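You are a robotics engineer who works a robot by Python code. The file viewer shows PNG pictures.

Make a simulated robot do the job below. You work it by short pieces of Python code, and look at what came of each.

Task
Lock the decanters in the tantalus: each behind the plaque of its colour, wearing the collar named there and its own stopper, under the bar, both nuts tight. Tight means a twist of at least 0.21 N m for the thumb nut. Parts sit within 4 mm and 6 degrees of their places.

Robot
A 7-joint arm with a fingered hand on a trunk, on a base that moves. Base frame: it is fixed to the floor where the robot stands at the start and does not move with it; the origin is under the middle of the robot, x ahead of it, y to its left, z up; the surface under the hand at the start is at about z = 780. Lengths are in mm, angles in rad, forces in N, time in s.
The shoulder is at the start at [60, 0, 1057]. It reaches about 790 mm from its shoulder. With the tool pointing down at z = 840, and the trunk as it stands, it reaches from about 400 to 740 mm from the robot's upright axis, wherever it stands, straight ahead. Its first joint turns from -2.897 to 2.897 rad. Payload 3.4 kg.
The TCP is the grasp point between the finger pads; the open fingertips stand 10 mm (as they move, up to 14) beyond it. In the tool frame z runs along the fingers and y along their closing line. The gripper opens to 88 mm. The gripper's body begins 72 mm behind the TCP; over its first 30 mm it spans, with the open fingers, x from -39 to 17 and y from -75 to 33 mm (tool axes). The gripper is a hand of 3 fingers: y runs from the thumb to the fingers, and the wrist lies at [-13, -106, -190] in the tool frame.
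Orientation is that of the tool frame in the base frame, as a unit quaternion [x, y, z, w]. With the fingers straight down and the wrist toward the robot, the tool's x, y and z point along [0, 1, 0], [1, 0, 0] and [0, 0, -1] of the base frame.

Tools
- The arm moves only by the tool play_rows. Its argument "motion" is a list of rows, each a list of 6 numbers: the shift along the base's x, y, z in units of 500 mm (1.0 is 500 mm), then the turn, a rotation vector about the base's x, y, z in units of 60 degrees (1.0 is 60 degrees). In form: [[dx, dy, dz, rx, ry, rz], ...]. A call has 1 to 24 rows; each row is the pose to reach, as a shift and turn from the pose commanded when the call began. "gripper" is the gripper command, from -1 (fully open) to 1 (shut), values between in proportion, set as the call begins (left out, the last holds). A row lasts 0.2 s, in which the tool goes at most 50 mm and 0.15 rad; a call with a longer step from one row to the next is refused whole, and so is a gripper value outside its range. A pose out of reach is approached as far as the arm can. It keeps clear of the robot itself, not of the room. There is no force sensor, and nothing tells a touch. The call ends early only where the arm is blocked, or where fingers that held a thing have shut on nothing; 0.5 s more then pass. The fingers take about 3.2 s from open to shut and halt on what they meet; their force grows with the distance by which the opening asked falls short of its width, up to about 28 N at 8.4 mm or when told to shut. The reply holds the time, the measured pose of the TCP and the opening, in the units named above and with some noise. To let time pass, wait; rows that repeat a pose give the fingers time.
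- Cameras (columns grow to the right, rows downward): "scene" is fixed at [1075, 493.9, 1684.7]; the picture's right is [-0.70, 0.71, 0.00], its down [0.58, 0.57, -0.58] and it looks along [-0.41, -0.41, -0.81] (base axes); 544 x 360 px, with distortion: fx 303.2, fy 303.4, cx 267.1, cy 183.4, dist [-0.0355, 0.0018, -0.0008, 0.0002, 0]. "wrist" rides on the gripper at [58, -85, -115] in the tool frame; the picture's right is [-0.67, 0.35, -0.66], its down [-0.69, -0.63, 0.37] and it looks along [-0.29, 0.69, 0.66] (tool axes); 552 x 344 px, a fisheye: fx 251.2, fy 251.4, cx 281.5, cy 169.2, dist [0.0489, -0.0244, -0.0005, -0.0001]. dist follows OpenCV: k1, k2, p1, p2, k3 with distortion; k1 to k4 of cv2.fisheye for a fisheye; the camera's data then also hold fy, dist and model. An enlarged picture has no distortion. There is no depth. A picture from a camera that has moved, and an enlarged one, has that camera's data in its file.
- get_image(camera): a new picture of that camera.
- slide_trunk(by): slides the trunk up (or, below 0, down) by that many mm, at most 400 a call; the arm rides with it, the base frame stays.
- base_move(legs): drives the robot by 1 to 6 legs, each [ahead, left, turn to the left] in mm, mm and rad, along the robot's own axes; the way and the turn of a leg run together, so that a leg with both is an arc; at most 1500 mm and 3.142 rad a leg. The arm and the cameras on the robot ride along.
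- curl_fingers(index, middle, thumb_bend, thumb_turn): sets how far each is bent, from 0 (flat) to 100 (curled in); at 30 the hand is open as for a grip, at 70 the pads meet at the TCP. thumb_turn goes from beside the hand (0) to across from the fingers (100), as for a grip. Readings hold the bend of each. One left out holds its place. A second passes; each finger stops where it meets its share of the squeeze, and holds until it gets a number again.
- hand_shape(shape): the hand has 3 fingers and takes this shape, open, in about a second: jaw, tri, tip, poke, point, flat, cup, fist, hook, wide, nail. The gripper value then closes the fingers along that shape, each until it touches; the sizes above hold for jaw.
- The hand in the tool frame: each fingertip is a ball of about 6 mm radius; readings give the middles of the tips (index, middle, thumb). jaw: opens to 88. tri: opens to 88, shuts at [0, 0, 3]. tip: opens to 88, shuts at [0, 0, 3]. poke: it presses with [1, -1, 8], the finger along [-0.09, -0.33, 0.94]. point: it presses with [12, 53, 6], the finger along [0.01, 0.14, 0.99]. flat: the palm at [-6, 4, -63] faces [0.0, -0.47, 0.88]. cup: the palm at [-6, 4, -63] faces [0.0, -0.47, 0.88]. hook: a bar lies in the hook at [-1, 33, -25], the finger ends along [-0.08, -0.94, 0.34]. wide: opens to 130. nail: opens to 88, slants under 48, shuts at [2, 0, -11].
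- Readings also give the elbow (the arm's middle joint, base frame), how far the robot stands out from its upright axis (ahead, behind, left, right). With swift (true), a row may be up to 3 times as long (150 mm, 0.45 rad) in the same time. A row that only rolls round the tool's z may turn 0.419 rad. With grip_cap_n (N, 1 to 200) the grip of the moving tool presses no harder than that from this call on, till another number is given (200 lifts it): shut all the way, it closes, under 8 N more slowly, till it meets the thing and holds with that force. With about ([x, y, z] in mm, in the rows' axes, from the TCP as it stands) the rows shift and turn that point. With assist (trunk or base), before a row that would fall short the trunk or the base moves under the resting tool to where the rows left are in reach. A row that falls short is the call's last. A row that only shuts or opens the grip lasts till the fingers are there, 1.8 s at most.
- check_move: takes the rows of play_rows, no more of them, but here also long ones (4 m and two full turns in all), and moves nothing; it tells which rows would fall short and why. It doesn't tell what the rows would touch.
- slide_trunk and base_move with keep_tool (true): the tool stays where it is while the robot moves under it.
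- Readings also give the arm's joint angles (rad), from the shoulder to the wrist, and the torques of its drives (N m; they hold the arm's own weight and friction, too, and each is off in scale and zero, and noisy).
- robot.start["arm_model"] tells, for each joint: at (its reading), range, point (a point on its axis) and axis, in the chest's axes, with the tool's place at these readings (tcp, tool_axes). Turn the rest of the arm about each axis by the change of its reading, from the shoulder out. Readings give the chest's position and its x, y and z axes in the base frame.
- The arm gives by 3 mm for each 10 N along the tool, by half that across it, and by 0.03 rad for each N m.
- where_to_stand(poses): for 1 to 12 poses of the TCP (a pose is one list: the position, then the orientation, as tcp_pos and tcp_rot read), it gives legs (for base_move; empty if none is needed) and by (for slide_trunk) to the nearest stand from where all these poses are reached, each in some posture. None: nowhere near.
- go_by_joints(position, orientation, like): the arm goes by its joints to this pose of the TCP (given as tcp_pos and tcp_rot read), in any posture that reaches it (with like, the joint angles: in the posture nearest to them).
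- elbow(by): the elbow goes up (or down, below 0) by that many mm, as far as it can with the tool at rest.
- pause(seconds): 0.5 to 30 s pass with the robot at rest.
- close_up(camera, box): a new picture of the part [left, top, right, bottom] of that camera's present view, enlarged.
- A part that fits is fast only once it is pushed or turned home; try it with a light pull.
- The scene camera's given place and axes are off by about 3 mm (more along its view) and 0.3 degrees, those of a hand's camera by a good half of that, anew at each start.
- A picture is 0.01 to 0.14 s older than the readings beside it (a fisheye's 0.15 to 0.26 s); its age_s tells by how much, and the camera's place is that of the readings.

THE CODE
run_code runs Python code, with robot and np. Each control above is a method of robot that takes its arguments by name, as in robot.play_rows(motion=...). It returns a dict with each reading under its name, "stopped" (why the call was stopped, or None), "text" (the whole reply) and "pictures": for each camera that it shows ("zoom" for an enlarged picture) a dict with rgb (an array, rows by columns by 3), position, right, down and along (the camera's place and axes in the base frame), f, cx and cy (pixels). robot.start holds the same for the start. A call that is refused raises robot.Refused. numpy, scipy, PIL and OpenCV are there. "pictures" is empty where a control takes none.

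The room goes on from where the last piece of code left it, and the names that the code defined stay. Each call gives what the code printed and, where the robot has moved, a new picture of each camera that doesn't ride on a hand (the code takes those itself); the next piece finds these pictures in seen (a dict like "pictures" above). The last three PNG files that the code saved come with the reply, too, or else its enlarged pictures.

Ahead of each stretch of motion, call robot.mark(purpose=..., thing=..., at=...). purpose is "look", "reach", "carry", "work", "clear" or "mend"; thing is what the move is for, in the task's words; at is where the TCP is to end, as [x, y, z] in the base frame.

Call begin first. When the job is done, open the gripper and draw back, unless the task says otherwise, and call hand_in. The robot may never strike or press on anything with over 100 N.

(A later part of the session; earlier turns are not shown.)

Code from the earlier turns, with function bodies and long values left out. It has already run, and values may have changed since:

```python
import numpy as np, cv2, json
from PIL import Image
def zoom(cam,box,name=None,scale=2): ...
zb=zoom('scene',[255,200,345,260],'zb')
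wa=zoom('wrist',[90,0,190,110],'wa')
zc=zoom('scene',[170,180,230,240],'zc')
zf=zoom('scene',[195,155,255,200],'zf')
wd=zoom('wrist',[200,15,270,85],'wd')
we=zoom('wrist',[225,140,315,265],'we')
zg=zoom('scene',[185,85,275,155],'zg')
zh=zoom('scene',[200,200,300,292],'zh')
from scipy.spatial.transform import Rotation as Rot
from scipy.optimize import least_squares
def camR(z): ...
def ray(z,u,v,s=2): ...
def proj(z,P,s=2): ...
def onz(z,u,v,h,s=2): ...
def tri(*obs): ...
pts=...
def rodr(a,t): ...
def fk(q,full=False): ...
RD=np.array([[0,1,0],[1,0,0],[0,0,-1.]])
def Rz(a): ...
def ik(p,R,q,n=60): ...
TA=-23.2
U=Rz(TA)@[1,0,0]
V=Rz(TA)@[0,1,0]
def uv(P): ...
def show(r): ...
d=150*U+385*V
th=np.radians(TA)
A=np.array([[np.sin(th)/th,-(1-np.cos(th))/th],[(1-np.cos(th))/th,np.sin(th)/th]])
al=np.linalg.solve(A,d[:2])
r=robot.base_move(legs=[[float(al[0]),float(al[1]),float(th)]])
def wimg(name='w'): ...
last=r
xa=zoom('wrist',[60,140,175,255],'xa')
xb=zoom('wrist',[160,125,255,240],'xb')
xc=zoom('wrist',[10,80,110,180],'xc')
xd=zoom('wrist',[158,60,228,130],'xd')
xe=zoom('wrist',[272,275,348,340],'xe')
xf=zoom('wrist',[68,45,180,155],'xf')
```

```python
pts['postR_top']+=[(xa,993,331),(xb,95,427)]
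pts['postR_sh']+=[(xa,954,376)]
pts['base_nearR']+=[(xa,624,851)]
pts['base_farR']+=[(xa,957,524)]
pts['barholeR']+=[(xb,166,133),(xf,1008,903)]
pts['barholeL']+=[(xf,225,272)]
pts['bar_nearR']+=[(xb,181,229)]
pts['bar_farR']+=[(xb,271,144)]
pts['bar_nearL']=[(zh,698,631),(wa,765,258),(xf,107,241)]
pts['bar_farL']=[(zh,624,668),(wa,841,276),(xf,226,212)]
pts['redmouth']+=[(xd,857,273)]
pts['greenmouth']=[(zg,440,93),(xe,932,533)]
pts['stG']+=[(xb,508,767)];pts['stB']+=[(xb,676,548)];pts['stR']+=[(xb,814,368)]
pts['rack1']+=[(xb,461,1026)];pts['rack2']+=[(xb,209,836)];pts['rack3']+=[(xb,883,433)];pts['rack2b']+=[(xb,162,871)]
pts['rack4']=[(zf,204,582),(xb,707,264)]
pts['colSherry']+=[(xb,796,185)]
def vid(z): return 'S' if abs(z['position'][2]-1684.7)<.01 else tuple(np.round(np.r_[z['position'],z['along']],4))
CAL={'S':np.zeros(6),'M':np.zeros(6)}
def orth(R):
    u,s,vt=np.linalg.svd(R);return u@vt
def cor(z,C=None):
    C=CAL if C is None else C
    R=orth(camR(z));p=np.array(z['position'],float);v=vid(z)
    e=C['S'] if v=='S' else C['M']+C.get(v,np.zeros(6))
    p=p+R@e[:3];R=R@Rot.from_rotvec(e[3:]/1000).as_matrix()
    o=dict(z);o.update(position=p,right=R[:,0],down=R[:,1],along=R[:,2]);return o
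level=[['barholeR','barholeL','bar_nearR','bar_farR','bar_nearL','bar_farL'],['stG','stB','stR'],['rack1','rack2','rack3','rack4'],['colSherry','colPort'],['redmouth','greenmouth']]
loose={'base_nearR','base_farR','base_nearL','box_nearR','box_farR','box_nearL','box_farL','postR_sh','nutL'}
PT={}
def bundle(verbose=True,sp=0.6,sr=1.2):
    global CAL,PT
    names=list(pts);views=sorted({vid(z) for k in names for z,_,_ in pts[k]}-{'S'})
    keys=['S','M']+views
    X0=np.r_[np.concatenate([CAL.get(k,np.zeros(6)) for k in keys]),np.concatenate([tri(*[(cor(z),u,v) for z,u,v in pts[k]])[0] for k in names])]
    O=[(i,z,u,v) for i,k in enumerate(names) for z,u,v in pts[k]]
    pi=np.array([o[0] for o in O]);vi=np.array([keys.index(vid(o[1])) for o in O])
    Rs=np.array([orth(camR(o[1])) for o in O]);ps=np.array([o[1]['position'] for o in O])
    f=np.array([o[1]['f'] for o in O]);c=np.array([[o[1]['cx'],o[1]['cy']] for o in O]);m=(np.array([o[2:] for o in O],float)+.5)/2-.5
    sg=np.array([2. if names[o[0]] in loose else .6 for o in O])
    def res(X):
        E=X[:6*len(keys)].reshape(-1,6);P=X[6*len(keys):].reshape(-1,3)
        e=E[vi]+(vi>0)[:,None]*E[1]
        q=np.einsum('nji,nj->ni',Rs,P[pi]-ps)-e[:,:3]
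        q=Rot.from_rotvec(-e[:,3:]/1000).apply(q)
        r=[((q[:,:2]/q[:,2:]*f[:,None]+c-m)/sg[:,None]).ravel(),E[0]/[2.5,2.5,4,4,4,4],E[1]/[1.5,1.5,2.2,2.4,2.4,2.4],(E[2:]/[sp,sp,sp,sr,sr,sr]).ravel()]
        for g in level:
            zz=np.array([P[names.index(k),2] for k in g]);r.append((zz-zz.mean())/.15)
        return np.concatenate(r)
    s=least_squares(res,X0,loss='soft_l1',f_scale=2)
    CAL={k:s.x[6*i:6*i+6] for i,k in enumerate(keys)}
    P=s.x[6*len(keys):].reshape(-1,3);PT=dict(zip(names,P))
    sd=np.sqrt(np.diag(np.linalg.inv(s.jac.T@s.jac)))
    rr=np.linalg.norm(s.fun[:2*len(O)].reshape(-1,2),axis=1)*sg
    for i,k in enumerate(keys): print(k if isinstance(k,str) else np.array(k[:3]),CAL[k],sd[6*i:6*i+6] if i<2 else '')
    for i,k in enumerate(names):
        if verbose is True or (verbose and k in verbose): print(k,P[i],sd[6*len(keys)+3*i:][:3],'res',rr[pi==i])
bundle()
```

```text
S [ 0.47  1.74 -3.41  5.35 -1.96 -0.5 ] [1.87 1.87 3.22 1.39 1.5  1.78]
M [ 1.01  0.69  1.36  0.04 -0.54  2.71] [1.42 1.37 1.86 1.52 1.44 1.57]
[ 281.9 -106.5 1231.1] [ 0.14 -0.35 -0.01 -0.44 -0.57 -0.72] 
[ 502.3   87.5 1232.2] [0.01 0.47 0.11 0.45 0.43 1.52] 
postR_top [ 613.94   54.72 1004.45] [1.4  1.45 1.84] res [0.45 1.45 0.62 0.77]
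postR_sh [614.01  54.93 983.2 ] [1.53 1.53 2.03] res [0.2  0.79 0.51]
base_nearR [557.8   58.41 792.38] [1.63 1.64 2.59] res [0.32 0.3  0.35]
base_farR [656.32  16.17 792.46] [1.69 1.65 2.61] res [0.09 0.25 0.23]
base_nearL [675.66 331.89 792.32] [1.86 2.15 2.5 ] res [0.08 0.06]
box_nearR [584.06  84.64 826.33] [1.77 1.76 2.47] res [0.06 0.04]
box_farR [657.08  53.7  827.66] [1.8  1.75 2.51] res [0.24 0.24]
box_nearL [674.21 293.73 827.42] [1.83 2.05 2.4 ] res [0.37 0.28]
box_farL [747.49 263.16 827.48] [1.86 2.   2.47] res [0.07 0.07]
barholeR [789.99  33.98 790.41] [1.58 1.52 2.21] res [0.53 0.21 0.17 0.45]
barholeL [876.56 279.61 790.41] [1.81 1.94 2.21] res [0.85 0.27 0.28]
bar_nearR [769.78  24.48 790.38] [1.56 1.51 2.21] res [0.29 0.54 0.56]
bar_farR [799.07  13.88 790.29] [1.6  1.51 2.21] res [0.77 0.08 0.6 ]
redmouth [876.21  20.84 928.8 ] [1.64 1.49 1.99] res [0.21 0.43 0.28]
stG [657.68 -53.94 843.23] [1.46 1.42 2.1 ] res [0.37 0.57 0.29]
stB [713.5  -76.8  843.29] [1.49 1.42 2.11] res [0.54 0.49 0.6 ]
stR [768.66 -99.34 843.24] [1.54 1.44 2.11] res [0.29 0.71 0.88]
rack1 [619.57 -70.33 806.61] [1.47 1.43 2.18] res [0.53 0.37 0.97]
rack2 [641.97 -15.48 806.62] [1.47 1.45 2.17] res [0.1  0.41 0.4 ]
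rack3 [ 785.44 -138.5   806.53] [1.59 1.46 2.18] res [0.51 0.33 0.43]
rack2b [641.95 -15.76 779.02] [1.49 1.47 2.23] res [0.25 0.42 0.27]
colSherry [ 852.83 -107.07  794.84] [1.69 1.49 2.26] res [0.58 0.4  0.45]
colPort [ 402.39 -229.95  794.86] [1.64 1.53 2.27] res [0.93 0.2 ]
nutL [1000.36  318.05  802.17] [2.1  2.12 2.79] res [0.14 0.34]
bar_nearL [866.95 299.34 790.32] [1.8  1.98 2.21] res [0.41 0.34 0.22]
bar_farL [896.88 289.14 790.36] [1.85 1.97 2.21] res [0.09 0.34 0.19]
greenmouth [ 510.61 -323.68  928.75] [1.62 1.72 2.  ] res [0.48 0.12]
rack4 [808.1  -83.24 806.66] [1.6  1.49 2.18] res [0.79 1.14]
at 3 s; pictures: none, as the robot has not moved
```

```python
from scipy.ndimage import map_coordinates, gaussian_filter
ZT=778.7
def rect(z,c,yaw,h,half=(60,60),res=.2):
    zc_=cor(z);a=np.arange(-half[0],half[0],res);b=np.arange(-half[1],half[1],res)
    A,B=np.meshgrid(a,b);u=Rz(yaw)@[1,0,0];v=Rz(yaw)@[0,1,0]
    P=np.r_[c[:2],h]-A.reshape(-1,1)*v-B.reshape(-1,1)*u
    m=proj(zc_,P,1).reshape(*A.shape,2).astype(np.float32)
    return cv2.remap(z['rgb'],m[...,0],m[...,1],cv2.INTER_CUBIC)
pL=onz(cor(zb),650,150,PT['postR_top'][2]);pR=PT['postR_top'];print(pL,np.linalg.norm(pL-pR))
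TC=(pL+pR)/2; TY=np.degrees(np.arctan2(*(pL-pR)[[1,0]]))-90;print(TC,TY)
def tl(P): return (Rz(-TY)@(np.array(P)-np.r_[TC[:2],0]))
for z,u,v in [(xa,565,620),(xa,779,443),(xa,565,278),(xa,314,442),(xa,247,397),(xa,513,236),(xa,271,46),(xa,212,2),(xc,594,697),(xc,821,602),(xc,631,455),(xc,358,533),(xc,648,735),(xc,863,633)]:
    print(tl(onz(cor(z),u,v,827.5)))
for z,u,v in [(xa,555,329),(xa,277,114),(xc,652,516)]: print('floor',tl(onz(cor(z),u,v,792.5)))
# decanter outline
def rsq(s,r,n=6):
    P=[]
    for k in range(4):
        c=Rz(90*k)[:2,:2]@[s/2-r,s/2-r]
        for t in np.linspace(0,90,n): P.append(c+r*np.array([np.cos(np.radians(90*k+t)),np.sin(np.radians(90*k+t))]))
    return np.array(P+[P[0]])
def sdf(p,s,r):
    q=np.abs(p)-(s/2-r);return np.linalg.norm(np.maximum(q,0))+min(q.max(),0)-r
DO={'red':[(xd,2,[(430,470),(550,605),(660,715),(705,738),(800,695)]),(xd,1,[(318,650),(430,775),(540,882),(578,898),(690,832)]),(xd,0,[(228,808),(330,915),(435,1018),(470,1031),(600,950)]),
 (wd,2,[(472,437),(560,608),(600,645),(740,663)]),(wd,1,[(366,600),(450,762),(490,795),(630,806)]),(wd,0,[(275,738),(360,900),(395,923),(520,928)]),
 (zc,2,[(535,501),(695,454)]),(zc,1,[(565,583),(725,532)]),(zc,0,[(595,653),(745,604)])],
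 'green':[(xe,2,[(503,310),(486,470),(470,640),(490,697)]),(xe,1,[(301,315),(279,460),(258,620),(275,672)]),(xe,0,[(128,315),(103,460),(81,600),(150,670)]),(zg,2,[(455,272),(535,236)]),(zg,1,[(465,359),(548,321)]),(zg,0,[(480,435),(558,398),(408,387),(445,428)]),(we,2,[(470,850),(540,750),(490,925)]),(we,1,[(350,888),(425,785),(400,992)])],
 'blue':[(we,2,[(506,265),(595,415)]),(we,1,[(398,327),(482,470)]),(we,0,[(309,388),(390,518)]),(zg,2,[(280,518),(382,486)]),(zg,1,[(298,604),(398,572)]),(zg,0,[(312,679),(412,647)])]}
MO={'red':[(xd,857,273),(wd,782,315),(zc,550,266)],'green':pts['greenmouth'],'blue':[(zg,278,335)]}
def res(x):
    s,r,h1,h2=x[:4];o=[]
    for i,k in enumerate(DO):
        cx,cy,yw=x[4+3*i:7+3*i]
        for z,l,L in DO[k]:
            zz=cor(z)
            for u,v in L:
                P=onz(zz,u,v,ZT+[0,h1,h2][l]);o.append(sdf((Rz(-yw)@(P-[cx,cy,0]))[:2],s,r))
        for z,u,v in MO[k]: o+=list(onz(cor(z),u,v,ZT+150)[:2]-[cx,cy])
    return o
s=least_squares(res,[55,7,45,90,876,21,-27,510,-324,-15,641,-256,-25]);print(s.x,s.fun)
DEC={k:s.x[4+3*i:7+3*i] for i,k in enumerate(DO)}
```

```text
[ 717.93  294.42 1004.45] 261.27991229793207
[ 665.93  174.57 1004.45] -23.451811288426825
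[ -28.8 -104.8  827.5]
[  29.23 -104.62  827.5 ]
[ 28.92 -44.77 827.5 ]
[-28.59 -45.29 827.5 ]
[-28.91 -30.86 827.5 ]
[ 29.19 -30.71 827.5 ]
[ 29.45  29.79 827.5 ]
[ 29.12  43.2  827.5 ]
[-28.83  43.39 827.5 ]
[ 28.74  43.55 827.5 ]
[ 28.54 103.17 827.5 ]
[-29.2  103.17 827.5 ]
[-28.83  28.48 827.5 ]
[ 29.16  29.87 827.5 ]
floor [ 29.96 -44.93 792.5 ]
floor [ 30.34  30.47 792.5 ]
floor [ 29.87 104.55 792.5 ]
[  53.11    6.14   43.33   88.59  876.89   20.5   -25.43  510.76 -324.1    -9.21  640.67 -262.04  -20.58] [ 0.3   0.6  -0.12  0.26  1.97  0.3   0.79  0.14  0.34  0.9  -0.14  0.1  -0.05 -0.14  0.47 -0.54 -0.45 -0.4  -0.53 -0.25 -0.42 -0.24 -0.25 -0.92 -1.49 -0.8
 -0.67  0.06  0.84  0.09  0.45 -0.44 -0.31 -0.62  0.39 -0.2   0.32 -0.79  0.18 -0.49 -0.38 -0.36  0.92 -0.75 -0.29 -0.28  0.73 -0.47 -0.37 -0.57  0.71 -0.02
  0.54 -0.65  0.11 -1.14 -0.65  0.98  1.17  1.15  1.41 -0.07  0.75  1.34 -0.48  0.27  0.54 -0.18  0.36  0.11 -0.19  0.15  0.03 -0.02 -1.12 -0.27  0.15  0.1
  0.44 -1.17 -0.51 -0.57  1.37]
at 3 s; pictures: none, as the robot has not moved
```

```python
def res(x):
    s,r,h1,h2=x[:4];o=[]
    for i,k in enumerate(DO):
        cx,cy,yw=x[4+3*i:7+3*i]
        for z,l,L in DO[k]:
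            zz=cor(z)
            for u,v in L:
                P=onz(zz,u,v,ZT+[0,h1,h2][l]);o.append(sdf((Rz(-yw)@(P-[cx,cy,0]))[:2],s if l else x[13],r))
        for z,u,v in MO[k]: o+=list(onz(cor(z),u,v,ZT+x[14+i])[:2]-[cx,cy])
    return o
s=least_squares(res,list(s.x[:13])+[54,150,150,150],loss='soft_l1',f_scale=.3);print(s.x,s.fun)
DEC={k:s.x[4+3*i:7+3*i] for i,k in enumerate(DO)}
def circ(c,r,n=48,R=np.eye(3)):
    t=np.linspace(0,2*np.pi,n+1);return np.array(c)+(np.stack([r*np.cos(t),r*np.sin(t),0*t],1))@R.T
def overlay(z,curves,name=None,s=2,col=(0,255,255),raw=False):
    im=np.array(Image.fromarray(z['rgb']).resize((int(z['rgb'].shape[1]*s),int(z['rgb'].shape[0]*s)),Image.LANCZOS))
    zz=z if raw else cor(z)
    for C in curves:
        cv2.polylines(im,[np.round(proj(zz,C,s)*16).astype(np.int32)],False,col,1,cv2.LINE_AA,4)
    if name: Image.fromarray(im).save(name+'.png')
    return im
DS=s.x[:4].copy()
def decmodel(p,R):
    cs=[np.c_[rsq(DS[0],DS[1]),np.full(25,h)] for h in (0,DS[2],DS[3])]+[circ([0,0,150],9.5),circ([0,0,149],14),circ([0,0,120],13.5)]
    return [c@R.T+p for c in cs]
M=sum([decmodel(np.r_[d[:2],ZT],Rz(d[2])) for d in DEC.values()],[])
overlay(xd,M,'o1');overlay(zg,M,'o2');overlay(xe,M,'o3',s=1.5);
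```

```text
[  56.41    8.5    45.56   90.66  876.39   20.75  -25.45  510.99 -323.92   -9.55  640.39 -261.43  -20.61   52.6   150.1   149.82  149.42] [-0.2   0.33 -0.33 -0.04  0.76 -0.28  0.43 -0.05  0.03 -0.33  0.59 -0.19  0.2   0.82  0.74 -0.2  -0.05  0.3  -0.2   0.03 -0.09  0.22 -0.01 -0.64 -1.39 -0.52
 -0.41 -0.27  0.41 -0.19 -0.04  0.24  0.58 -0.24  0.16  0.1   0.03 -0.27 -0.01 -0.2  -0.1   0.04  0.37 -0.51 -0.11  0.01  0.24  0.32 -0.34 -0.02  1.22  0.44
  0.78 -0.12  0.39 -0.99 -0.27  1.14  1.14  0.03  0.45 -0.1  -0.41  0.35 -0.63 -0.1   0.16 -0.4  -0.07  0.05 -0.19 -0.02 -0.08  0.07 -0.51 -0.27  0.03  0.14
  0.41 -0.99 -0.17 -0.62  0.18]
at 3 s; pictures: o1.png, o2.png, o3.png
```

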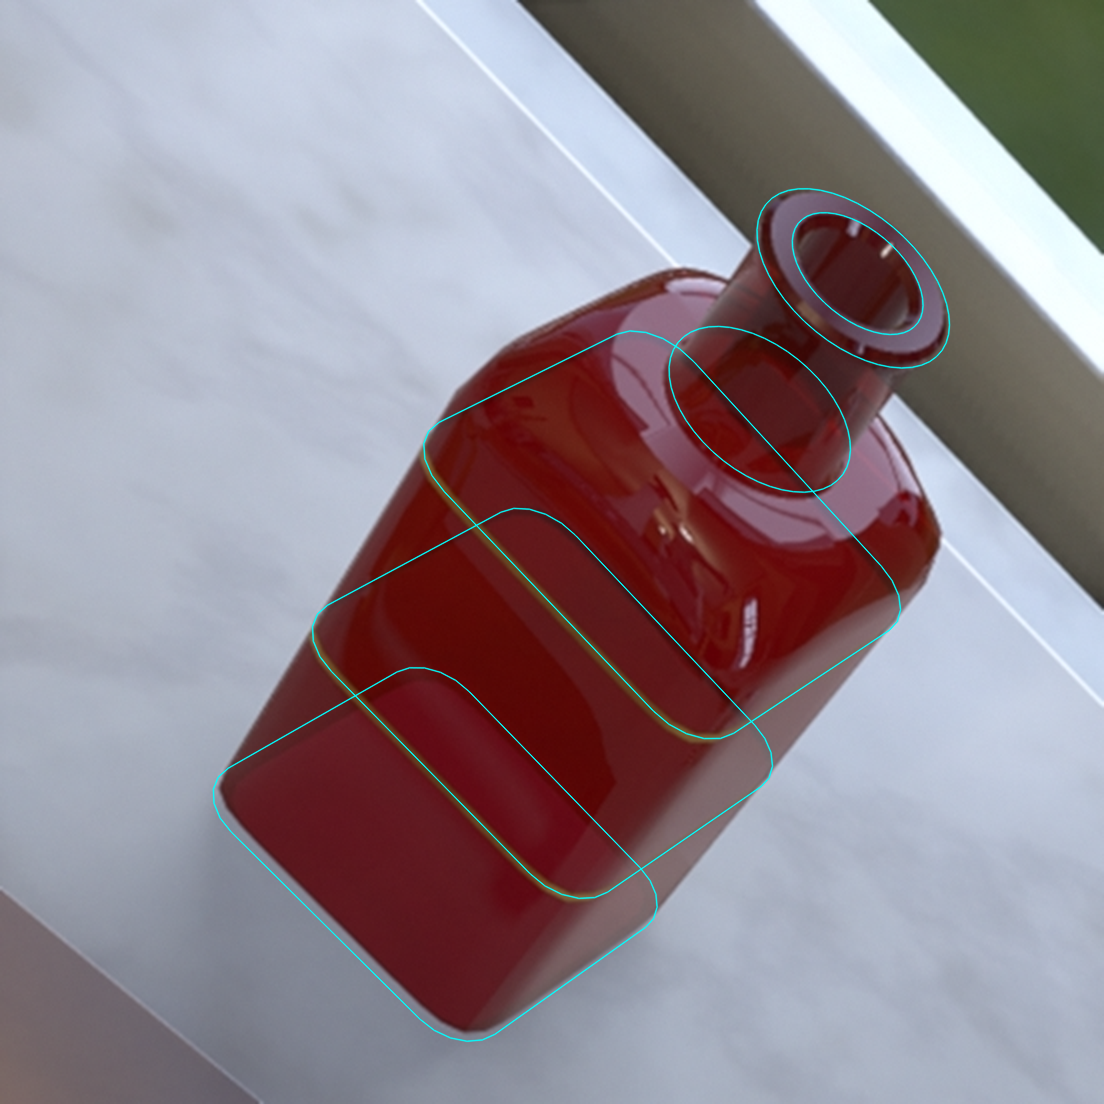

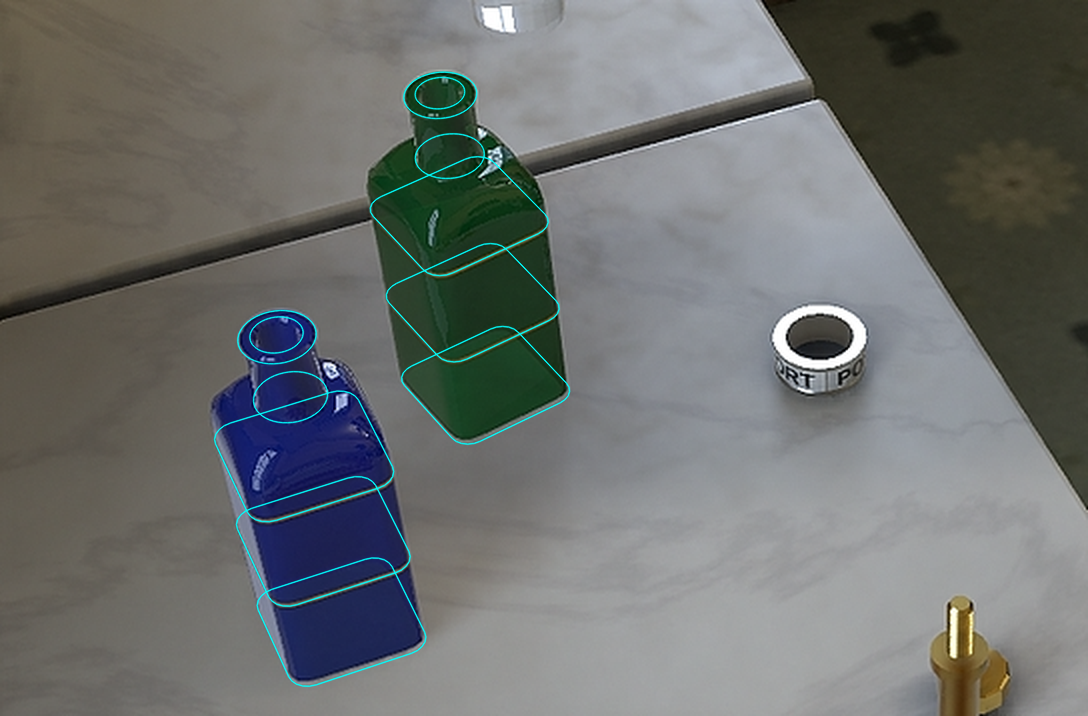

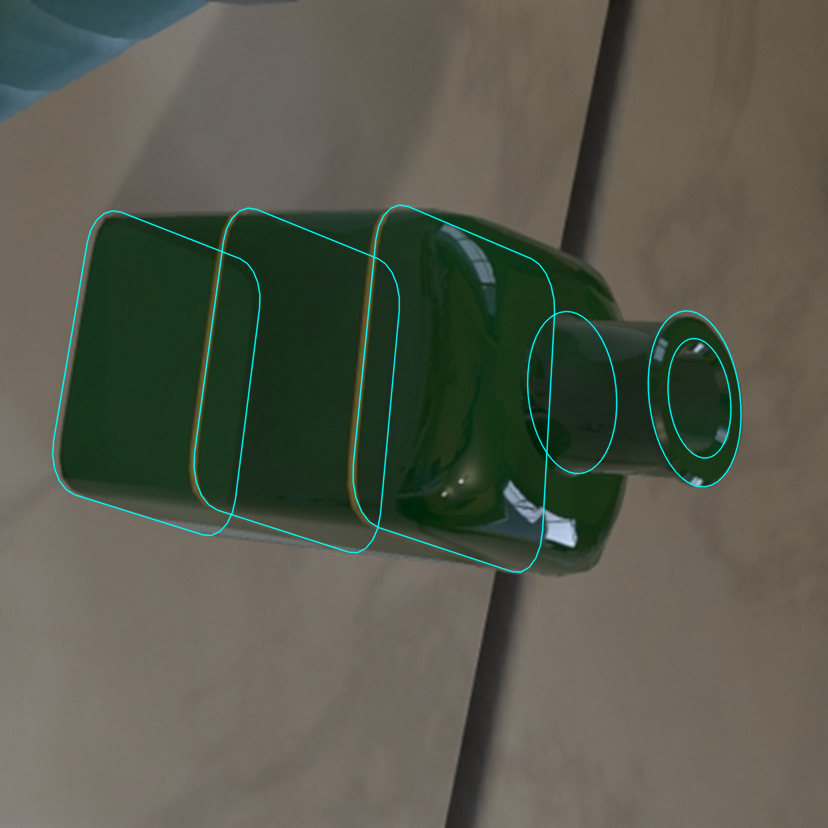

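```python
for i in range(3):
    g=robot.get_image(camera='wrist');print(g['text'][:200].replace('\n','|'),g['pictures']['wrist']['position'],g['pictures']['wrist']['along'].tolist())
from scipy.interpolate import CubicSpline, PchipInterpolator
def yawR(y): return Rz(y)@RD
def Rof(r): return Rot.from_quat(r['tcp_rot']).as_matrix()
def ypr(R):
    E=R@RD.T; y=np.degrees(np.arctan2(E[1,0]-E[0,1],E[0,0]+E[1,1])); t=Rot.from_matrix(E@Rz(-y)).as_rotvec(degrees=True); return np.array([y,t[0],t[1]])
CMD=[np.array(last['tcp_pos'],float),Rof(last)]
LOG=[]
def torows(poses):
    return [np.r_[(p-CMD[0])/500,Rot.from_matrix(R@CMD[1].T).as_rotvec()/(np.pi/3)].tolist() for p,R in poses]
def path(way,R1=None,step=42,rstep=.13,blend=40,end=0.35,start=0.5,rspan=(0,1),p0=None,R0_=None,n=None):
    p0=CMD[0] if p0 is None else p0; Ra=CMD[1] if R0_ is None else R0_; R1=Ra if R1 is None else R1
    W=[np.array(p0,float)]+[np.array(w,float) for w in way];D=[W[0]]
    bl=np.broadcast_to(blend,max(len(W)-2,1))
    for i in range(1,len(W)-1):
        a=W[i]-W[i-1];b=W[i+1]-W[i];la,lb=np.linalg.norm(a),np.linalg.norm(b)
        A=W[i]-a/la*min(bl[i-1],la*.5);B=W[i]+b/lb*min(bl[i-1],lb*.5)
        D+=[(1-t)**2*A+2*t*(1-t)*W[i]+t*t*B for t in np.linspace(0,1,15)]
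    D=np.array(D+[W[-1]]);S=np.r_[0,np.cumsum(np.linalg.norm(np.diff(D,axis=0),axis=1))];L=max(S[-1],1e-6)
    rv=Rot.from_matrix(R1@Ra.T).as_rotvec();ang=np.linalg.norm(rv)/(rspan[1]-rspan[0])
    N=n or 1
    while True:
        w=np.ones(N)
        if N>=3: w[0]=start;w[-1]=end
        if N>=5: w[1]=(1+start)/2;w[-2]=(1+end)/2
        w/=w.sum()
        if w.max()*L<=step and w.max()*ang<=rstep:break
        N+=1
    out=[]
    for t in np.cumsum(w):
        p=np.array([np.interp(t*L,S,D[:,j]) for j in range(3)]);f=np.clip((t-rspan[0])/(rspan[1]-rspan[0]),0,1)
        out.append((p,Rot.from_rotvec(rv*f).as_matrix()@Ra))
    return out
def gv(wd): return float(np.clip(1-2*wd/88,-1,1))
def rep(r):
    print('t',r['time'],'stop',r['stopped'],'tcp',r['tcp_pos'],'ypr',ypr(Rof(r)),'err',np.array(r['tcp_pos'])-CMD[0],Rot.from_matrix(Rof(r)@CMD[1].T).as_rotvec(degrees=True),'w',r['width'],'\n   q',r['joint angles'],'tau',r['joint torques'],'chest',r['chest position'][2],'\n   tips',r['fingertips'])
def play(poses,quiet=False,**kw):
    global last
    for i in range(0,len(poses),24):
        ch=poses[i:i+24]
        r=robot.play_rows(motion=torows(ch),**kw);last=r
        if r['stopped']:
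            print('STOPPED',r['text']);CMD[0]=np.array(r['tcp_pos'],float);CMD[1]=Rof(r);raise RuntimeError('stopped')
        CMD[0],CMD[1]=ch[-1][0].copy(),ch[-1][1].copy()
        LOG.append((CMD[0].copy(),CMD[1].copy(),{k:v for k,v in r.items() if k!='pictures'}))
    if not quiet: rep(r)
    return r
def check(poses):
    if len(poses)>24: poses=[poses[i] for i in np.linspace(0,len(poses)-1,24).round().astype(int)]
    print(robot.check_move(motion=torows(poses))['text'])
b=DEC['blue'];Rb=yawR(b[2])
gp=np.r_[b[:2],ZT+138]+Rb@[1.5,0,0]
P=path([gp+[-10,30,110],gp+[0,0,45]],Rb)
print(len(P));check(P+[(gp,Rb)])
```

```text
taken [ 502.3   87.5 1232.2] [0.5294, -0.5327, -0.6602]
taken [ 502.3   87.5 1232.2] [0.5294, -0.5327, -0.6602]
taken [ 502.3   87.5 1232.2] [0.5294, -0.5327, -0.6602]
10
every row is in reach
fingertips at the last pose, as now bent (base frame): [[690.0, -273.0, 913.0], [686.0, -287.0, 912.0], [595.0, -243.0, 915.0]]
at 3 s; pictures: scene
```

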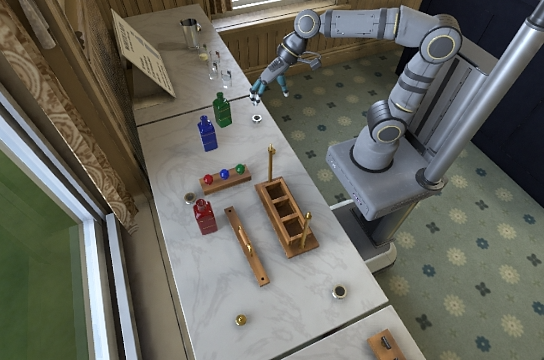

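```python
def pix(w,P):
    # pixel in the raw picture
    q=np.linalg.solve(camR(w),(np.atleast_2d(P)-w['position']).T).T
    if w.get('model')=='fisheye':
        rr=np.hypot(q[:,0],q[:,1]);th=np.arctan2(rr,q[:,2]);k=w['dist'];td=th*(1+k[0]*th**2+k[1]*th**4+k[2]*th**6+k[3]*th**8)
        xy=q[:,:2]/rr[:,None]*td[:,None]
    else:
        xy=q[:,:2]/q[:,2:];r2=(xy**2).sum(1,keepdims=True);xy=xy*(1+w['dist'][0]*r2+w['dist'][1]*r2**2)
    return xy*w['f']+[w['cx'],w['cy']]
SC=robot.start['pictures']['scene']
def look(cam,P,rad,name=None,scale=2,minpx=0):
    w=SC if cam=='scene' else robot.get_image(camera='wrist')['pictures']['wrist']
    c=pix(w,P)[0];h=max(rad/np.linalg.norm(np.array(P)-w['position'])*w['f'],minpx,6)
    H,W=w['rgb'].shape[:2]
    box=[int(max(0,c[0]-h)),int(max(0,c[1]-h)),int(min(W,c[0]+h+1)),int(min(H,c[1]+h+1))]
    return zoom(cam,box,name,scale)
robot.mark(purpose='reach',thing='blue decanter',at=gp.tolist())
play(P,gripper=gv(58))
w=wimg()
a1=look('wrist',gp+[0,0,15],60,'a1')
a2=look('scene',gp+[0,0,30],70,'a2')
```

```text
t 5.4 stop None tcp [644.1, -260.0, 958.4] ypr [-21.03   0.04  -0.25] err [ 3.19  0.03 -3.3 ] [ 0.04 -0.25 -0.42] w 59.9 
   q [0.686, 0.974, -0.255, 0.81, 0.803, 1.026, -1.122] tau [-0.31, -14.97, -0.06, -4.14, 0.32, -0.19, 0.02] chest 1056.9 
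   tips [[4.6, 34.6, 3.8], [-9.4, 34.6, 2.3], [0.1, -35.8, 3.0]]
at 5 s; pictures: scene, w.png, a1.png, a2.png
```

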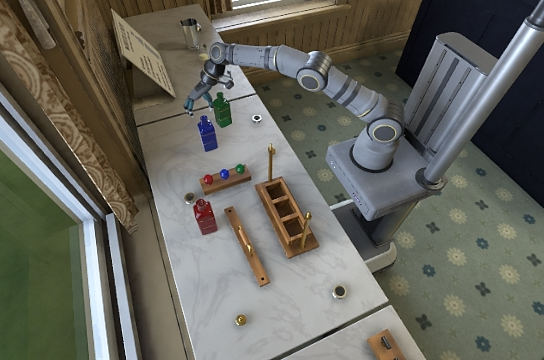

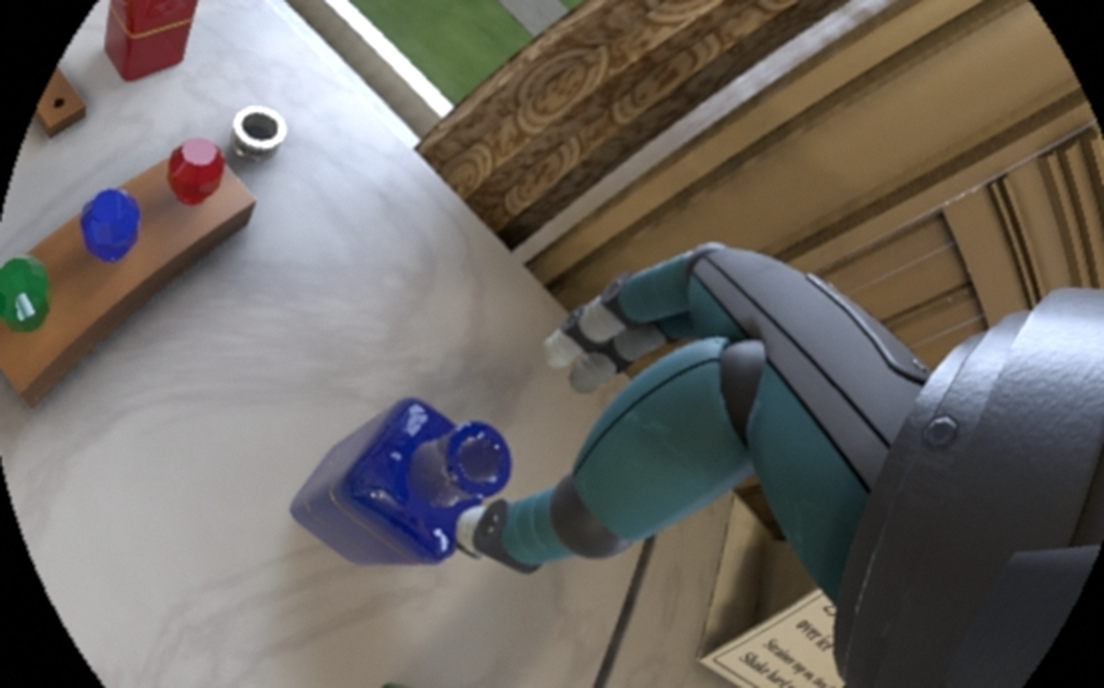

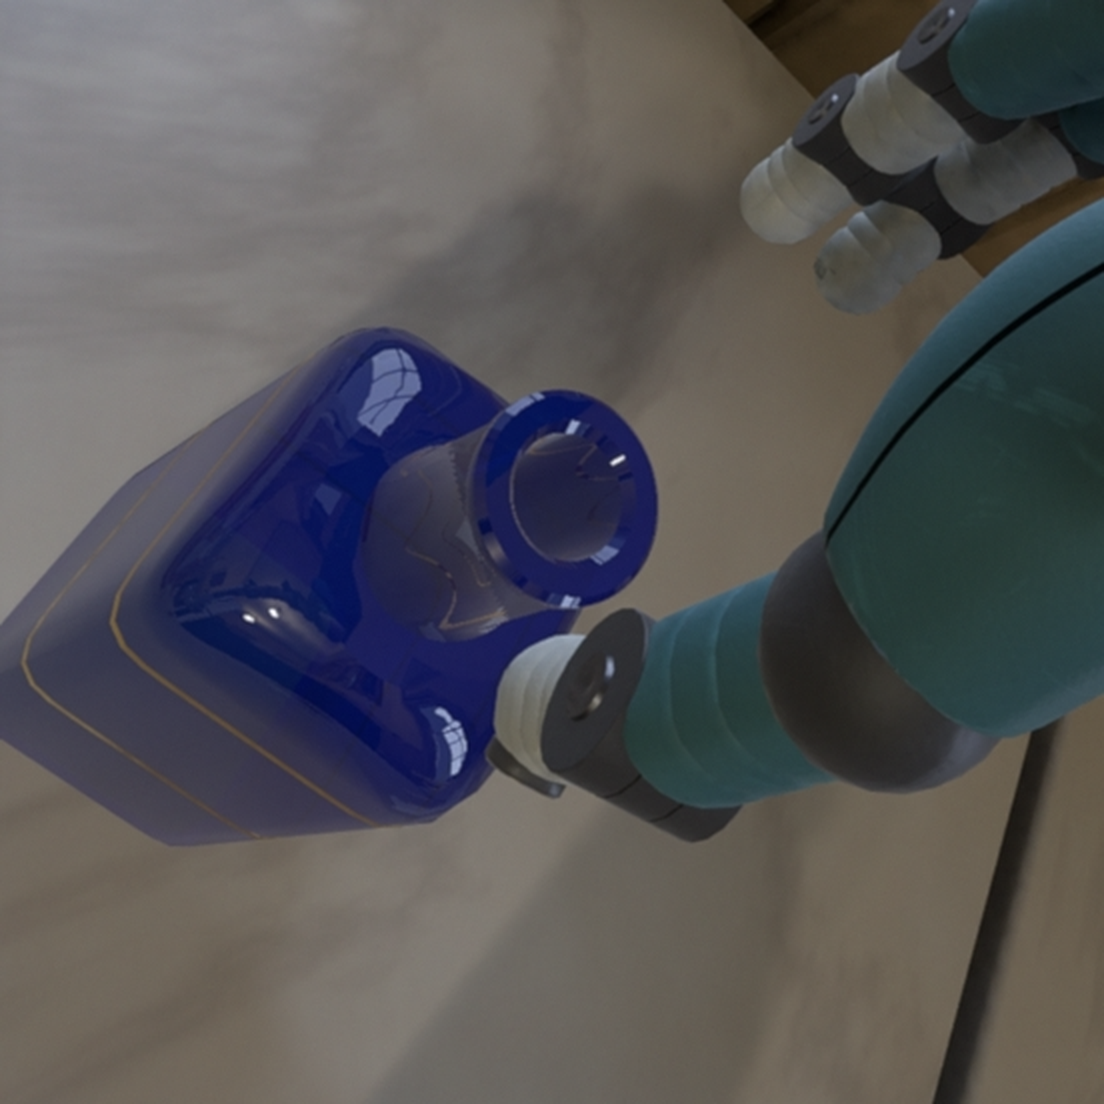

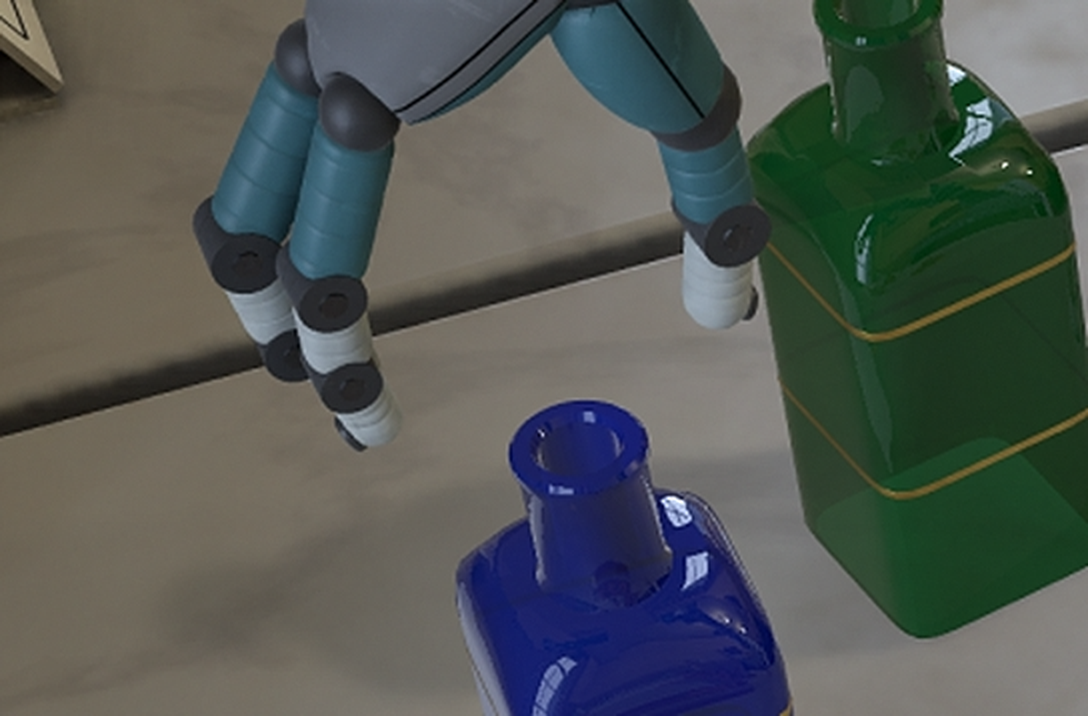

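```python
a3=zoom('wrist',[35,45,150,140],'a3')
print(a1['position'],proj(cor(a1),np.r_[b[:2],ZT+150]),proj(cor(a2),np.r_[b[:2],ZT+150]))
for k in ('stB','stR','colSherry','rack3'): print(k,proj(cor(a3),PT[k]))
# nominal mount from readings
for rr,z in((robot.start,wa),(r,xa),(last,a1)):
    R=Rof(rr);print(R.T@(z['position']-rr['tcp_pos']),Rot.from_matrix(R.T@orth(camR(z))).as_rotvec()*1000)
tp=np.array(last['tcp_pos'])+np.array(last['fingertips'])@Rof(last).T
print(proj(cor(a1),tp),proj(cor(a2),tp))
def fkw(r):
    p,R=fk(np.array(r['joint angles']));C=np.array(r['chest axes']).T;return C@p+r['chest position'],C@R
for rr in (robot.start,r,last): print(fkw(rr)[0]-rr['tcp_pos'],ypr(fkw(rr)[1]),ypr(Rof(rr)),rr['chest position'],rr['chest axes'][0])
```

```text
[ 583.3 -175.3 1074.4] [[588.76 491.57]] [[575.18 444.88]]
stB [[410.03 663.35]]
stR [[763.37 562.27]]
colSherry [[955.42 526.31]]
rack3 [[975.49 719.02]]
[  57.64  -85.24 -115.5 ] [-728.57  819.47 2281.04]
[  57.44  -84.57 -114.8 ] [-726.16  815.21 2284.74]
[  57.49  -86.69 -116.22] [-721.48  816.27 2282.72]
[[788.18 187.64]
 [866.14 254.83]
 [564.32 688.92]] [[372.31 420.42]
 [350.01 368.87]
 [719.7  300.51]]
[1.62 1.02 0.13] [-0.09  0.09  0.12] [-0.08  0.08  0.08] [-0.7, 1.3, 1056.3] [1.0, 0.0, 0.0007]
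[ 2.22 -1.15 -1.92] [-22.77  -0.08   0.03] [-22.68  -0.1   -0.06] [283.4, 295.2, 1056.0] [0.9224, -0.3863, 0.0006]
[-1.15 -0.01  0.76] [-21.07   0.2   -0.15] [-21.03   0.04  -0.25] [281.8, 295.2, 1056.9] [0.9224, -0.3861, 0.0001]
at 5 s; pictures: a3.png
```

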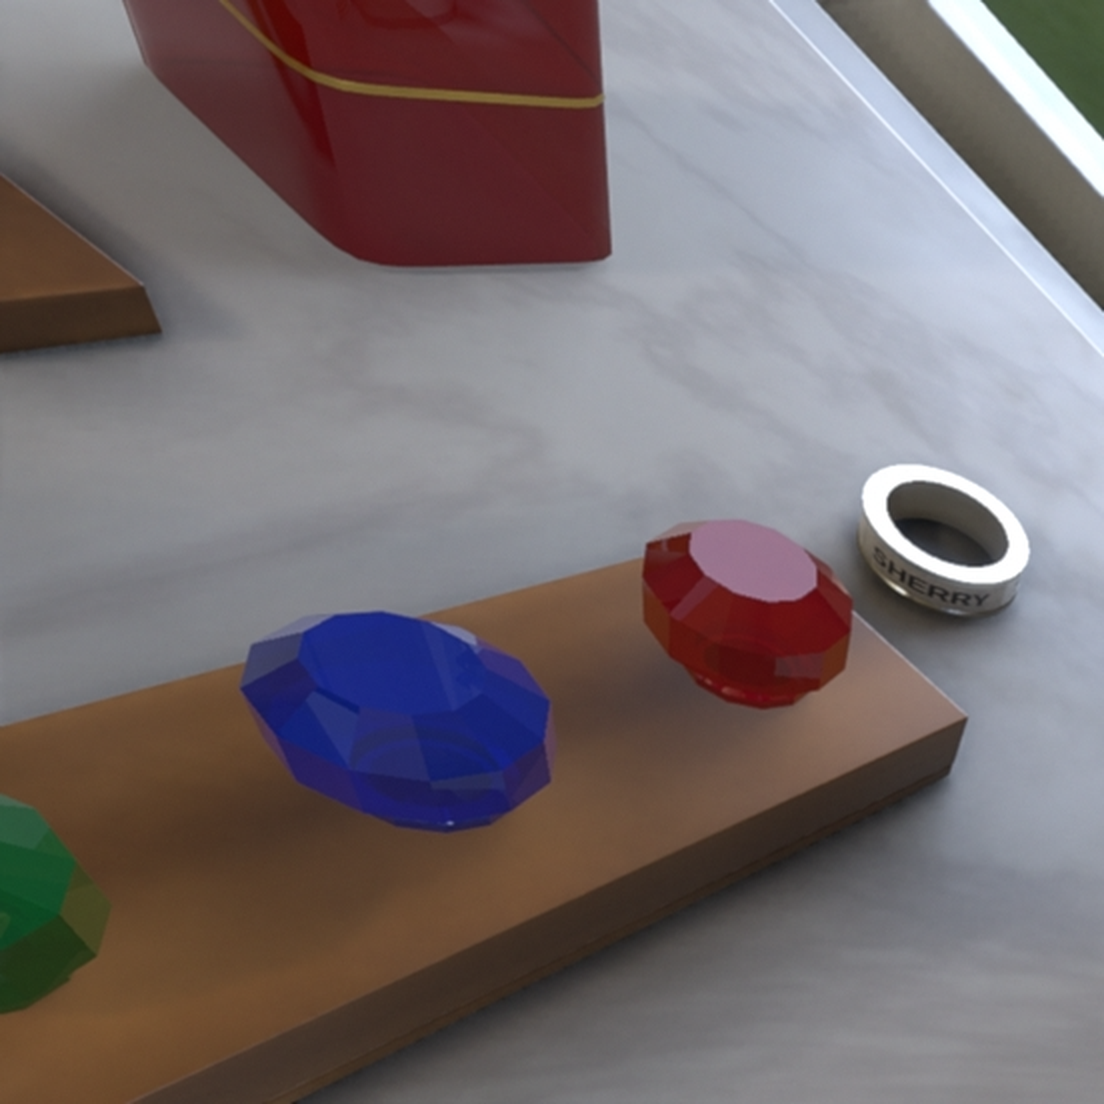

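```python
pts['stB']+=[(a3,392,662)];pts['stR']+=[(a3,753,560)];pts['colSherry']+=[(a3,946,524)];pts['rack3']+=[(a3,966,717)];pts['bar_farR']+=[(a3,144,285)]
pts['bluemouth']=[(a1,573,496),(a2,579,444),(zg,278,335)];level[-1].append('bluemouth')
bundle(verbose=['bluemouth','postR_top','rack3','greenmouth','rack2b'])
bundle(sp=.02,sr=.05)
```

```text
S [ 0.3   1.51 -1.81  5.35 -1.75 -1.13] [1.87 1.8  2.63 1.31 1.42 1.6 ]
M [ 1.35  0.31  2.13  0.3  -1.04  2.47] [1.43 1.27 1.8  1.38 1.34 1.4 ]
[ 281.9 -106.5 1231.1] [-0.08 -0.54  0.1  -0.33 -0.75 -0.66] 
[ 502.3   87.5 1232.2] [-0.26  0.65 -0.1   0.35  0.11  1.48] 
[ 583.3 -175.3 1074.4] [ 0.6  -0.03  0.14  0.05  0.35 -0.08] 
postR_top [ 614.1    54.72 1004.63] [1.37 1.43 1.83] res [0.39 1.51 0.6  0.8 ]
rack3 [ 785.23 -137.77  807.09] [1.48 1.43 2.01] res [0.71 0.45 0.44 0.37]
rack2b [642.02 -15.48 779.64] [1.43 1.45 2.03] res [0.29 0.44 0.26]
greenmouth [ 511.19 -322.79  929.01] [1.44 1.59 1.92] res [0.39 0.12]
bluemouth [ 640.08 -260.19  929.03] [1.38 1.46 1.92] res [0.06 0.23 0.44]
S [-3.29  1.73  0.04  4.83 -0.65 -1.46] [1.38 1.54 1.88 1.24 1.23 1.13]
M [ 2.31 -0.5   5.3  -0.6  -2.91  3.62] [1.39 0.94 1.43 0.55 0.86 0.86]
[ 281.9 -106.5 1231.1] [-0.   -0.   -0.    0.01 -0.   -0.01] 
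[ 502.3   87.5 1232.2] [-0.    0.   -0.   -0.01 -0.    0.01] 
[ 583.3 -175.3 1074.4] [ 0. -0.  0.  0.  0.  0.] 
postR_top [ 616.52   53.04 1003.92] [0.6  0.58 2.  ] res [0.49 2.01 0.47 0.98]
postR_sh [616.49  53.34 982.69] [0.86 0.74 2.16] res [0.49 0.47 0.21]
base_nearR [560.18  57.16 792.58] [0.93 0.87 2.47] res [0.34 0.34 0.42]
base_farR [658.36  15.1  792.45] [1.02 0.94 2.48] res [0.09 0.3  0.29]
base_nearL [677.75 329.73 792.98] [1.25 1.11 2.37] res [0.17 0.12]
box_nearR [586.4   83.34 826.41] [1.19 1.05 2.4 ] res [0.07 0.06]
box_farR [659.15  52.48 827.59] [1.22 1.08 2.44] res [0.24 0.23]
box_nearL [676.32 291.66 827.86] [1.22 1.08 2.32] res [0.47 0.35]
box_farL [749.31 261.18 827.76] [1.23 1.06 2.38] res [0.05 0.05]
barholeR [791.48  32.86 790.34] [0.62 0.6  2.04] res [0.44 0.09 0.05 0.42]
barholeL [877.83 277.72 790.37] [0.83 0.74 2.04] res [1.02 0.49 0.34]
bar_nearR [771.37  23.4  790.31] [0.62 0.6  2.04] res [0.35 0.53 0.61]
bar_farR [800.72  12.77 790.17] [0.64 0.61 2.04] res [0.73 0.22 1.04 0.62]
redmouth [877.59  19.54 928.01] [0.56 0.55 2.03] res [0.33 0.81 0.54]
stG [659.82 -54.87 842.82] [0.55 0.58 2.03] res [0.51 0.35 0.2 ]
stB [715.2  -77.55 842.86] [0.57 0.57 2.03] res [0.26 0.69 1.04 0.58]
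stR [ 770.32 -100.12  842.75] [0.54 0.56 2.03] res [0.28 0.84 1.16 0.23]
rack1 [621.77 -71.09 806.37] [0.56 0.61 2.04] res [0.5  0.59 1.42]
rack2 [644.1  -16.48 806.4 ] [0.59 0.6  2.04] res [0.07 0.45 0.28]
rack3 [ 786.9  -138.84  806.25] [0.52 0.56 2.04] res [0.93 0.76 0.39 0.45]
rack2b [644.02 -16.69 779.03] [0.61 0.61 2.05] res [0.33 0.25 0.28]
colSherry [ 853.97 -107.5   794.46] [0.57 0.57 2.06] res [1.02 0.09 0.37 0.67]
colPort [ 405.21 -229.96  794.49] [0.51 0.69 2.07] res [1.22 0.24]
nutL [1001.19  315.91  802.36] [1.02 0.97 2.62] res [0.02 0.06]
bar_nearL [868.25 297.39 790.29] [0.84 0.75 2.04] res [0.34 0.26 0.4 ]
bar_farL [898.05 287.2  790.32] [0.83 0.75 2.04] res [0.14 0.39 0.13]
greenmouth [ 513.67 -323.8   928.  ] [0.4  0.93 2.04] res [0.4  0.16]
rack4 [809.58 -83.88 806.4 ] [0.55 0.61 2.05] res [0.68 0.96]
bluemouth [ 642.02 -261.04  927.96] [0.5  0.68 2.03] res [0.21 0.26 0.49]
at 5 s; pictures: none, as the robot has not moved
```

```python
MS=[(robot.start,wa),(r,xa),(last,a1)]
def mount():
    global MP,MR
    MP=np.mean([Rof(a).T@(z['position']-a['tcp_pos']) for a,z in MS],0);MP=np.clip(MP,np.array([58,-85,-115])-.5,np.array([58,-85,-115])+.5)
    MR=orth(np.mean([Rof(a).T@orth(camR(z)) for a,z in MS],0))
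mount()
def toolcam(z,C=None):
    C=CAL if C is None else C;e=C['M'];R=MR@Rot.from_rotvec(e[3:]/1000).as_matrix()
    o=dict(z);o.update(position=MP+MR@e[:3],right=R[:,0],down=R[:,1],along=R[:,2]);return o
def toolpose(z):
    a=cor(z);t=toolcam(z);R=camR(a)@camR(t).T;return a['position']-R@t['position'],R
ft=np.array(last['fingertips'])
TOBS=[(a1,ft[0],785,197),(a1,ft[1],859,268),(a1,ft[2],556,700)]
pts['h1a']=[(a1,592,686),(a2,737,236)];pts['h1b']=[(a1,823,108),(a2,351,386)];pts['h1c']=[(a1,936,20),(a2,331,302)]
def bundle(verbose=True,sp=0.6,sr=1.2):
    global CAL,PT
    names=list(pts);views=sorted({vid(z) for k in names for z,_,_ in pts[k]}-{'S'})
    keys=['S','M']+views
    X0=np.r_[np.concatenate([CAL.get(k,np.zeros(6)) for k in keys]),np.concatenate([tri(*[(cor(z),u,v) for z,u,v in pts[k]])[0] for k in names])]
    O=[(i,z,u,v) for i,k in enumerate(names) for z,u,v in pts[k]]
    pi=np.array([o[0] for o in O]);vi=np.array([keys.index(vid(o[1])) for o in O])
    Rs=np.array([orth(camR(o[1])) for o in O]);ps=np.array([o[1]['position'] for o in O])
    f=np.array([o[1]['f'] for o in O]);c=np.array([[o[1]['cx'],o[1]['cy']] for o in O]);m=(np.array([o[2:] for o in O],float)+.5)/2-.5
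    sg=np.array([2. if names[o[0]] in loose else .6 for o in O])
    def res(X):
        E=X[:6*len(keys)].reshape(-1,6);P=X[6*len(keys):].reshape(-1,3)
        e=E[vi]+(vi>0)[:,None]*E[1]
        q=np.einsum('nji,nj->ni',Rs,P[pi]-ps)-e[:,:3]
        q=Rot.from_rotvec(-e[:,3:]/1000).apply(q)
        r=[((q[:,:2]/q[:,2:]*f[:,None]+c-m)/sg[:,None]).ravel(),E[0]/[3,3,5,5,5,5],E[1]/[1.8,1.8,3,3,3,3],(E[2:]/[sp,sp,sp,sr,sr,sr]).ravel()]
        for g in level:
            zz=np.array([P[names.index(k),2] for k in g]);r.append((zz-zz.mean())/.15)
        for z,p,u,v in TOBS: r.append((proj(toolcam(z,{'M':E[1]}),p)[0]-[u,v])/(2*z['f']/170*.7))
        return np.concatenate(r)
    s=least_squares(res,X0,loss='soft_l1',f_scale=2)
    CAL={k:s.x[6*i:6*i+6] for i,k in enumerate(keys)}
    P=s.x[6*len(keys):].reshape(-1,3);PT=dict(zip(names,P))
    sd=np.sqrt(np.diag(np.linalg.inv(s.jac.T@s.jac)))
    rr=np.linalg.norm(s.fun[:2*len(O)].reshape(-1,2),axis=1)*sg
    print('cost',s.cost)
    for i,k in enumerate(keys): print(k if isinstance(k,str) else np.array(k[:3]),CAL[k],sd[6*i:6*i+6] if i<2 else '')
    for i,k in enumerate(names):
        if verbose is True or (verbose and k in verbose): print(k,P[i],sd[6*len(keys)+3*i:][:3],'res',rr[pi==i])
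for sp,sr in((.02,.05),(.6,1.2)):
    bundle(['bluemouth','h1a','h1b','h1c','postR_top'],sp,sr)
    p,R=toolpose(a1);print('tool',p,ypr(R),'mouth rel',PT['bluemouth']-p)
```

```text
cost 49.09846961220204
S [-3.05  2.7   0.83  5.32  0.01 -2.91] [1.37 1.34 1.41 1.25 1.24 0.96]
M [ 1.79  0.62  5.34  0.08 -4.23  3.39] [0.45 0.48 0.83 0.51 0.66 0.79]
[ 281.9 -106.5 1231.1] [ 0.   -0.   -0.    0.02 -0.   -0.  ] 
[ 502.3   87.5 1232.2] [-0.    0.   -0.   -0.02 -0.01  0.  ] 
[ 583.3 -175.3 1074.4] [ 0.01 -0.    0.   -0.    0.01  0.  ] 
postR_top [ 615.73   53.3  1002.79] [0.47 0.5  0.83] res [0.3  1.96 0.49 0.96]
bluemouth [ 641.36 -261.15  926.52] [0.41 0.53 0.85] res [0.33 0.4  0.77]
h1a [ 609.76 -241.58  970.3 ] [0.43 0.56 0.88] res [0.12 0.28]
h1b [ 683.9  -264.66  965.21] [0.42 0.51 0.83] res [0.47 0.67]
h1c [ 684.55 -262.69  986.71] [0.42 0.51 0.82] res [0.54 0.87]
tool [ 643.03 -259.22  958.86] [-20.93   0.18  -0.21] mouth rel [ -1.67  -1.93 -32.34]
cost 32.90359143351074
S [ 1.3   2.44 -3.42  6.14 -1.89 -1.83] [1.9  1.59 2.58 1.31 1.52 1.72]
M [ 1.4   0.04  0.75  0.38 -1.11  2.04] [0.44 0.54 1.39 1.5  1.43 1.48]
[ 281.9 -106.5 1231.1] [-0.08 -0.53  0.19 -0.21 -0.9  -0.7 ] 
[ 502.3   87.5 1232.2] [-0.42  0.57 -0.08  0.35  0.01  1.35] 
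[ 583.3 -175.3 1074.4] [ 0.88  0.04  0.06 -0.18  0.77 -0.14] 
postR_top [ 613.83   55.62 1005.16] [0.85 0.92 1.24] res [0.4  1.54 0.61 0.77]
bluemouth [ 639.81 -260.15  929.34] [0.83 1.   1.31] res [0.37 0.37 0.67]
h1a [ 608.02 -240.31  973.3 ] [0.79 0.99 1.34] res [0.12 0.26]
h1b [ 682.46 -263.34  968.57] [0.89 1.   1.28] res [0.24 0.33]
h1c [ 683.1  -261.27  990.18] [0.89 0.99 1.26] res [0.31 0.48]
tool [ 643.1  -260.03  959.44] [-20.94   0.13  -0.21] mouth rel [ -3.29  -0.12 -30.1 ]
at 5 s; pictures: none, as the robot has not moved
```

```python
def sync(p,R=None):
    CMD[0]=np.array(p,float).copy()
    if R is not None: CMD[1]=R.copy()
sync(p,R); ZT=779.3
gp=np.r_[PT['bluemouth'][:2],ZT+138]+Rb@[1.8,0.4,0]
play(path([gp],Rb,step=18),gripper=gv(44))
g1=robot.get_image(camera='wrist')['pictures']['wrist'];MS.append((last,g1))
def hold(n=1): return [(CMD[0].copy(),CMD[1].copy())]*n
play(hold(),gripper=1,grip_cap_n=20)
b1=look('wrist',gp+[0,0,-20],70,'b1');MS.append((last,b1))
b2=look('scene',gp+[0,0,-50],90,'b2')
print(g1['position'],b1['position'],ypr(toolpose(g1)[1]),ypr(toolpose(b1)[1]))
M=decmodel(np.r_[PT['bluemouth'][:2],ZT],Rz(b[2]));overlay(b1,M,'b1');overlay(b2,M,'b2');
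```

```text
t 6.8 stop None tcp [638.3, -257.9, 917.6] ypr [-20.46  -0.22   0.12] err [-2.52  0.7   0.3 ] [-0.22  0.12  0.15] w 43.0 
   q [0.696, 0.991, -0.22, 0.908, 0.824, 0.932, -1.218] tau [-0.43, -14.97, -0.1, -4.38, 0.27, -0.05, 0.07] chest 1056.9 
   tips [[4.5, 28.8, 3.8], [-9.3, 27.1, 2.5], [-0.4, -28.2, 2.9]]
t 8.5 stop None tcp [638.7, -257.7, 917.5] ypr [-20.46  -0.22   0.12] err [-2.12  0.9   0.2 ] [-0.22  0.12  0.15] w 18.7 
   q [0.696, 0.991, -0.22, 0.908, 0.826, 0.932, -1.218] tau [0.2, -14.67, -0.44, -4.79, 0.17, -0.12, 0.06] chest 1056.8 
   tips [[5.6, 15.9, 4.2], [-9.8, 14.5, 3.0], [-0.1, -15.7, 2.1]]
[ 579.5 -172.9 1032.5] [ 579.9 -172.8 1032.4] [-20.54  -0.21   0.12] [-20.53  -0.2    0.11]
at 8 s; pictures: scene, b1.png, b2.png
```

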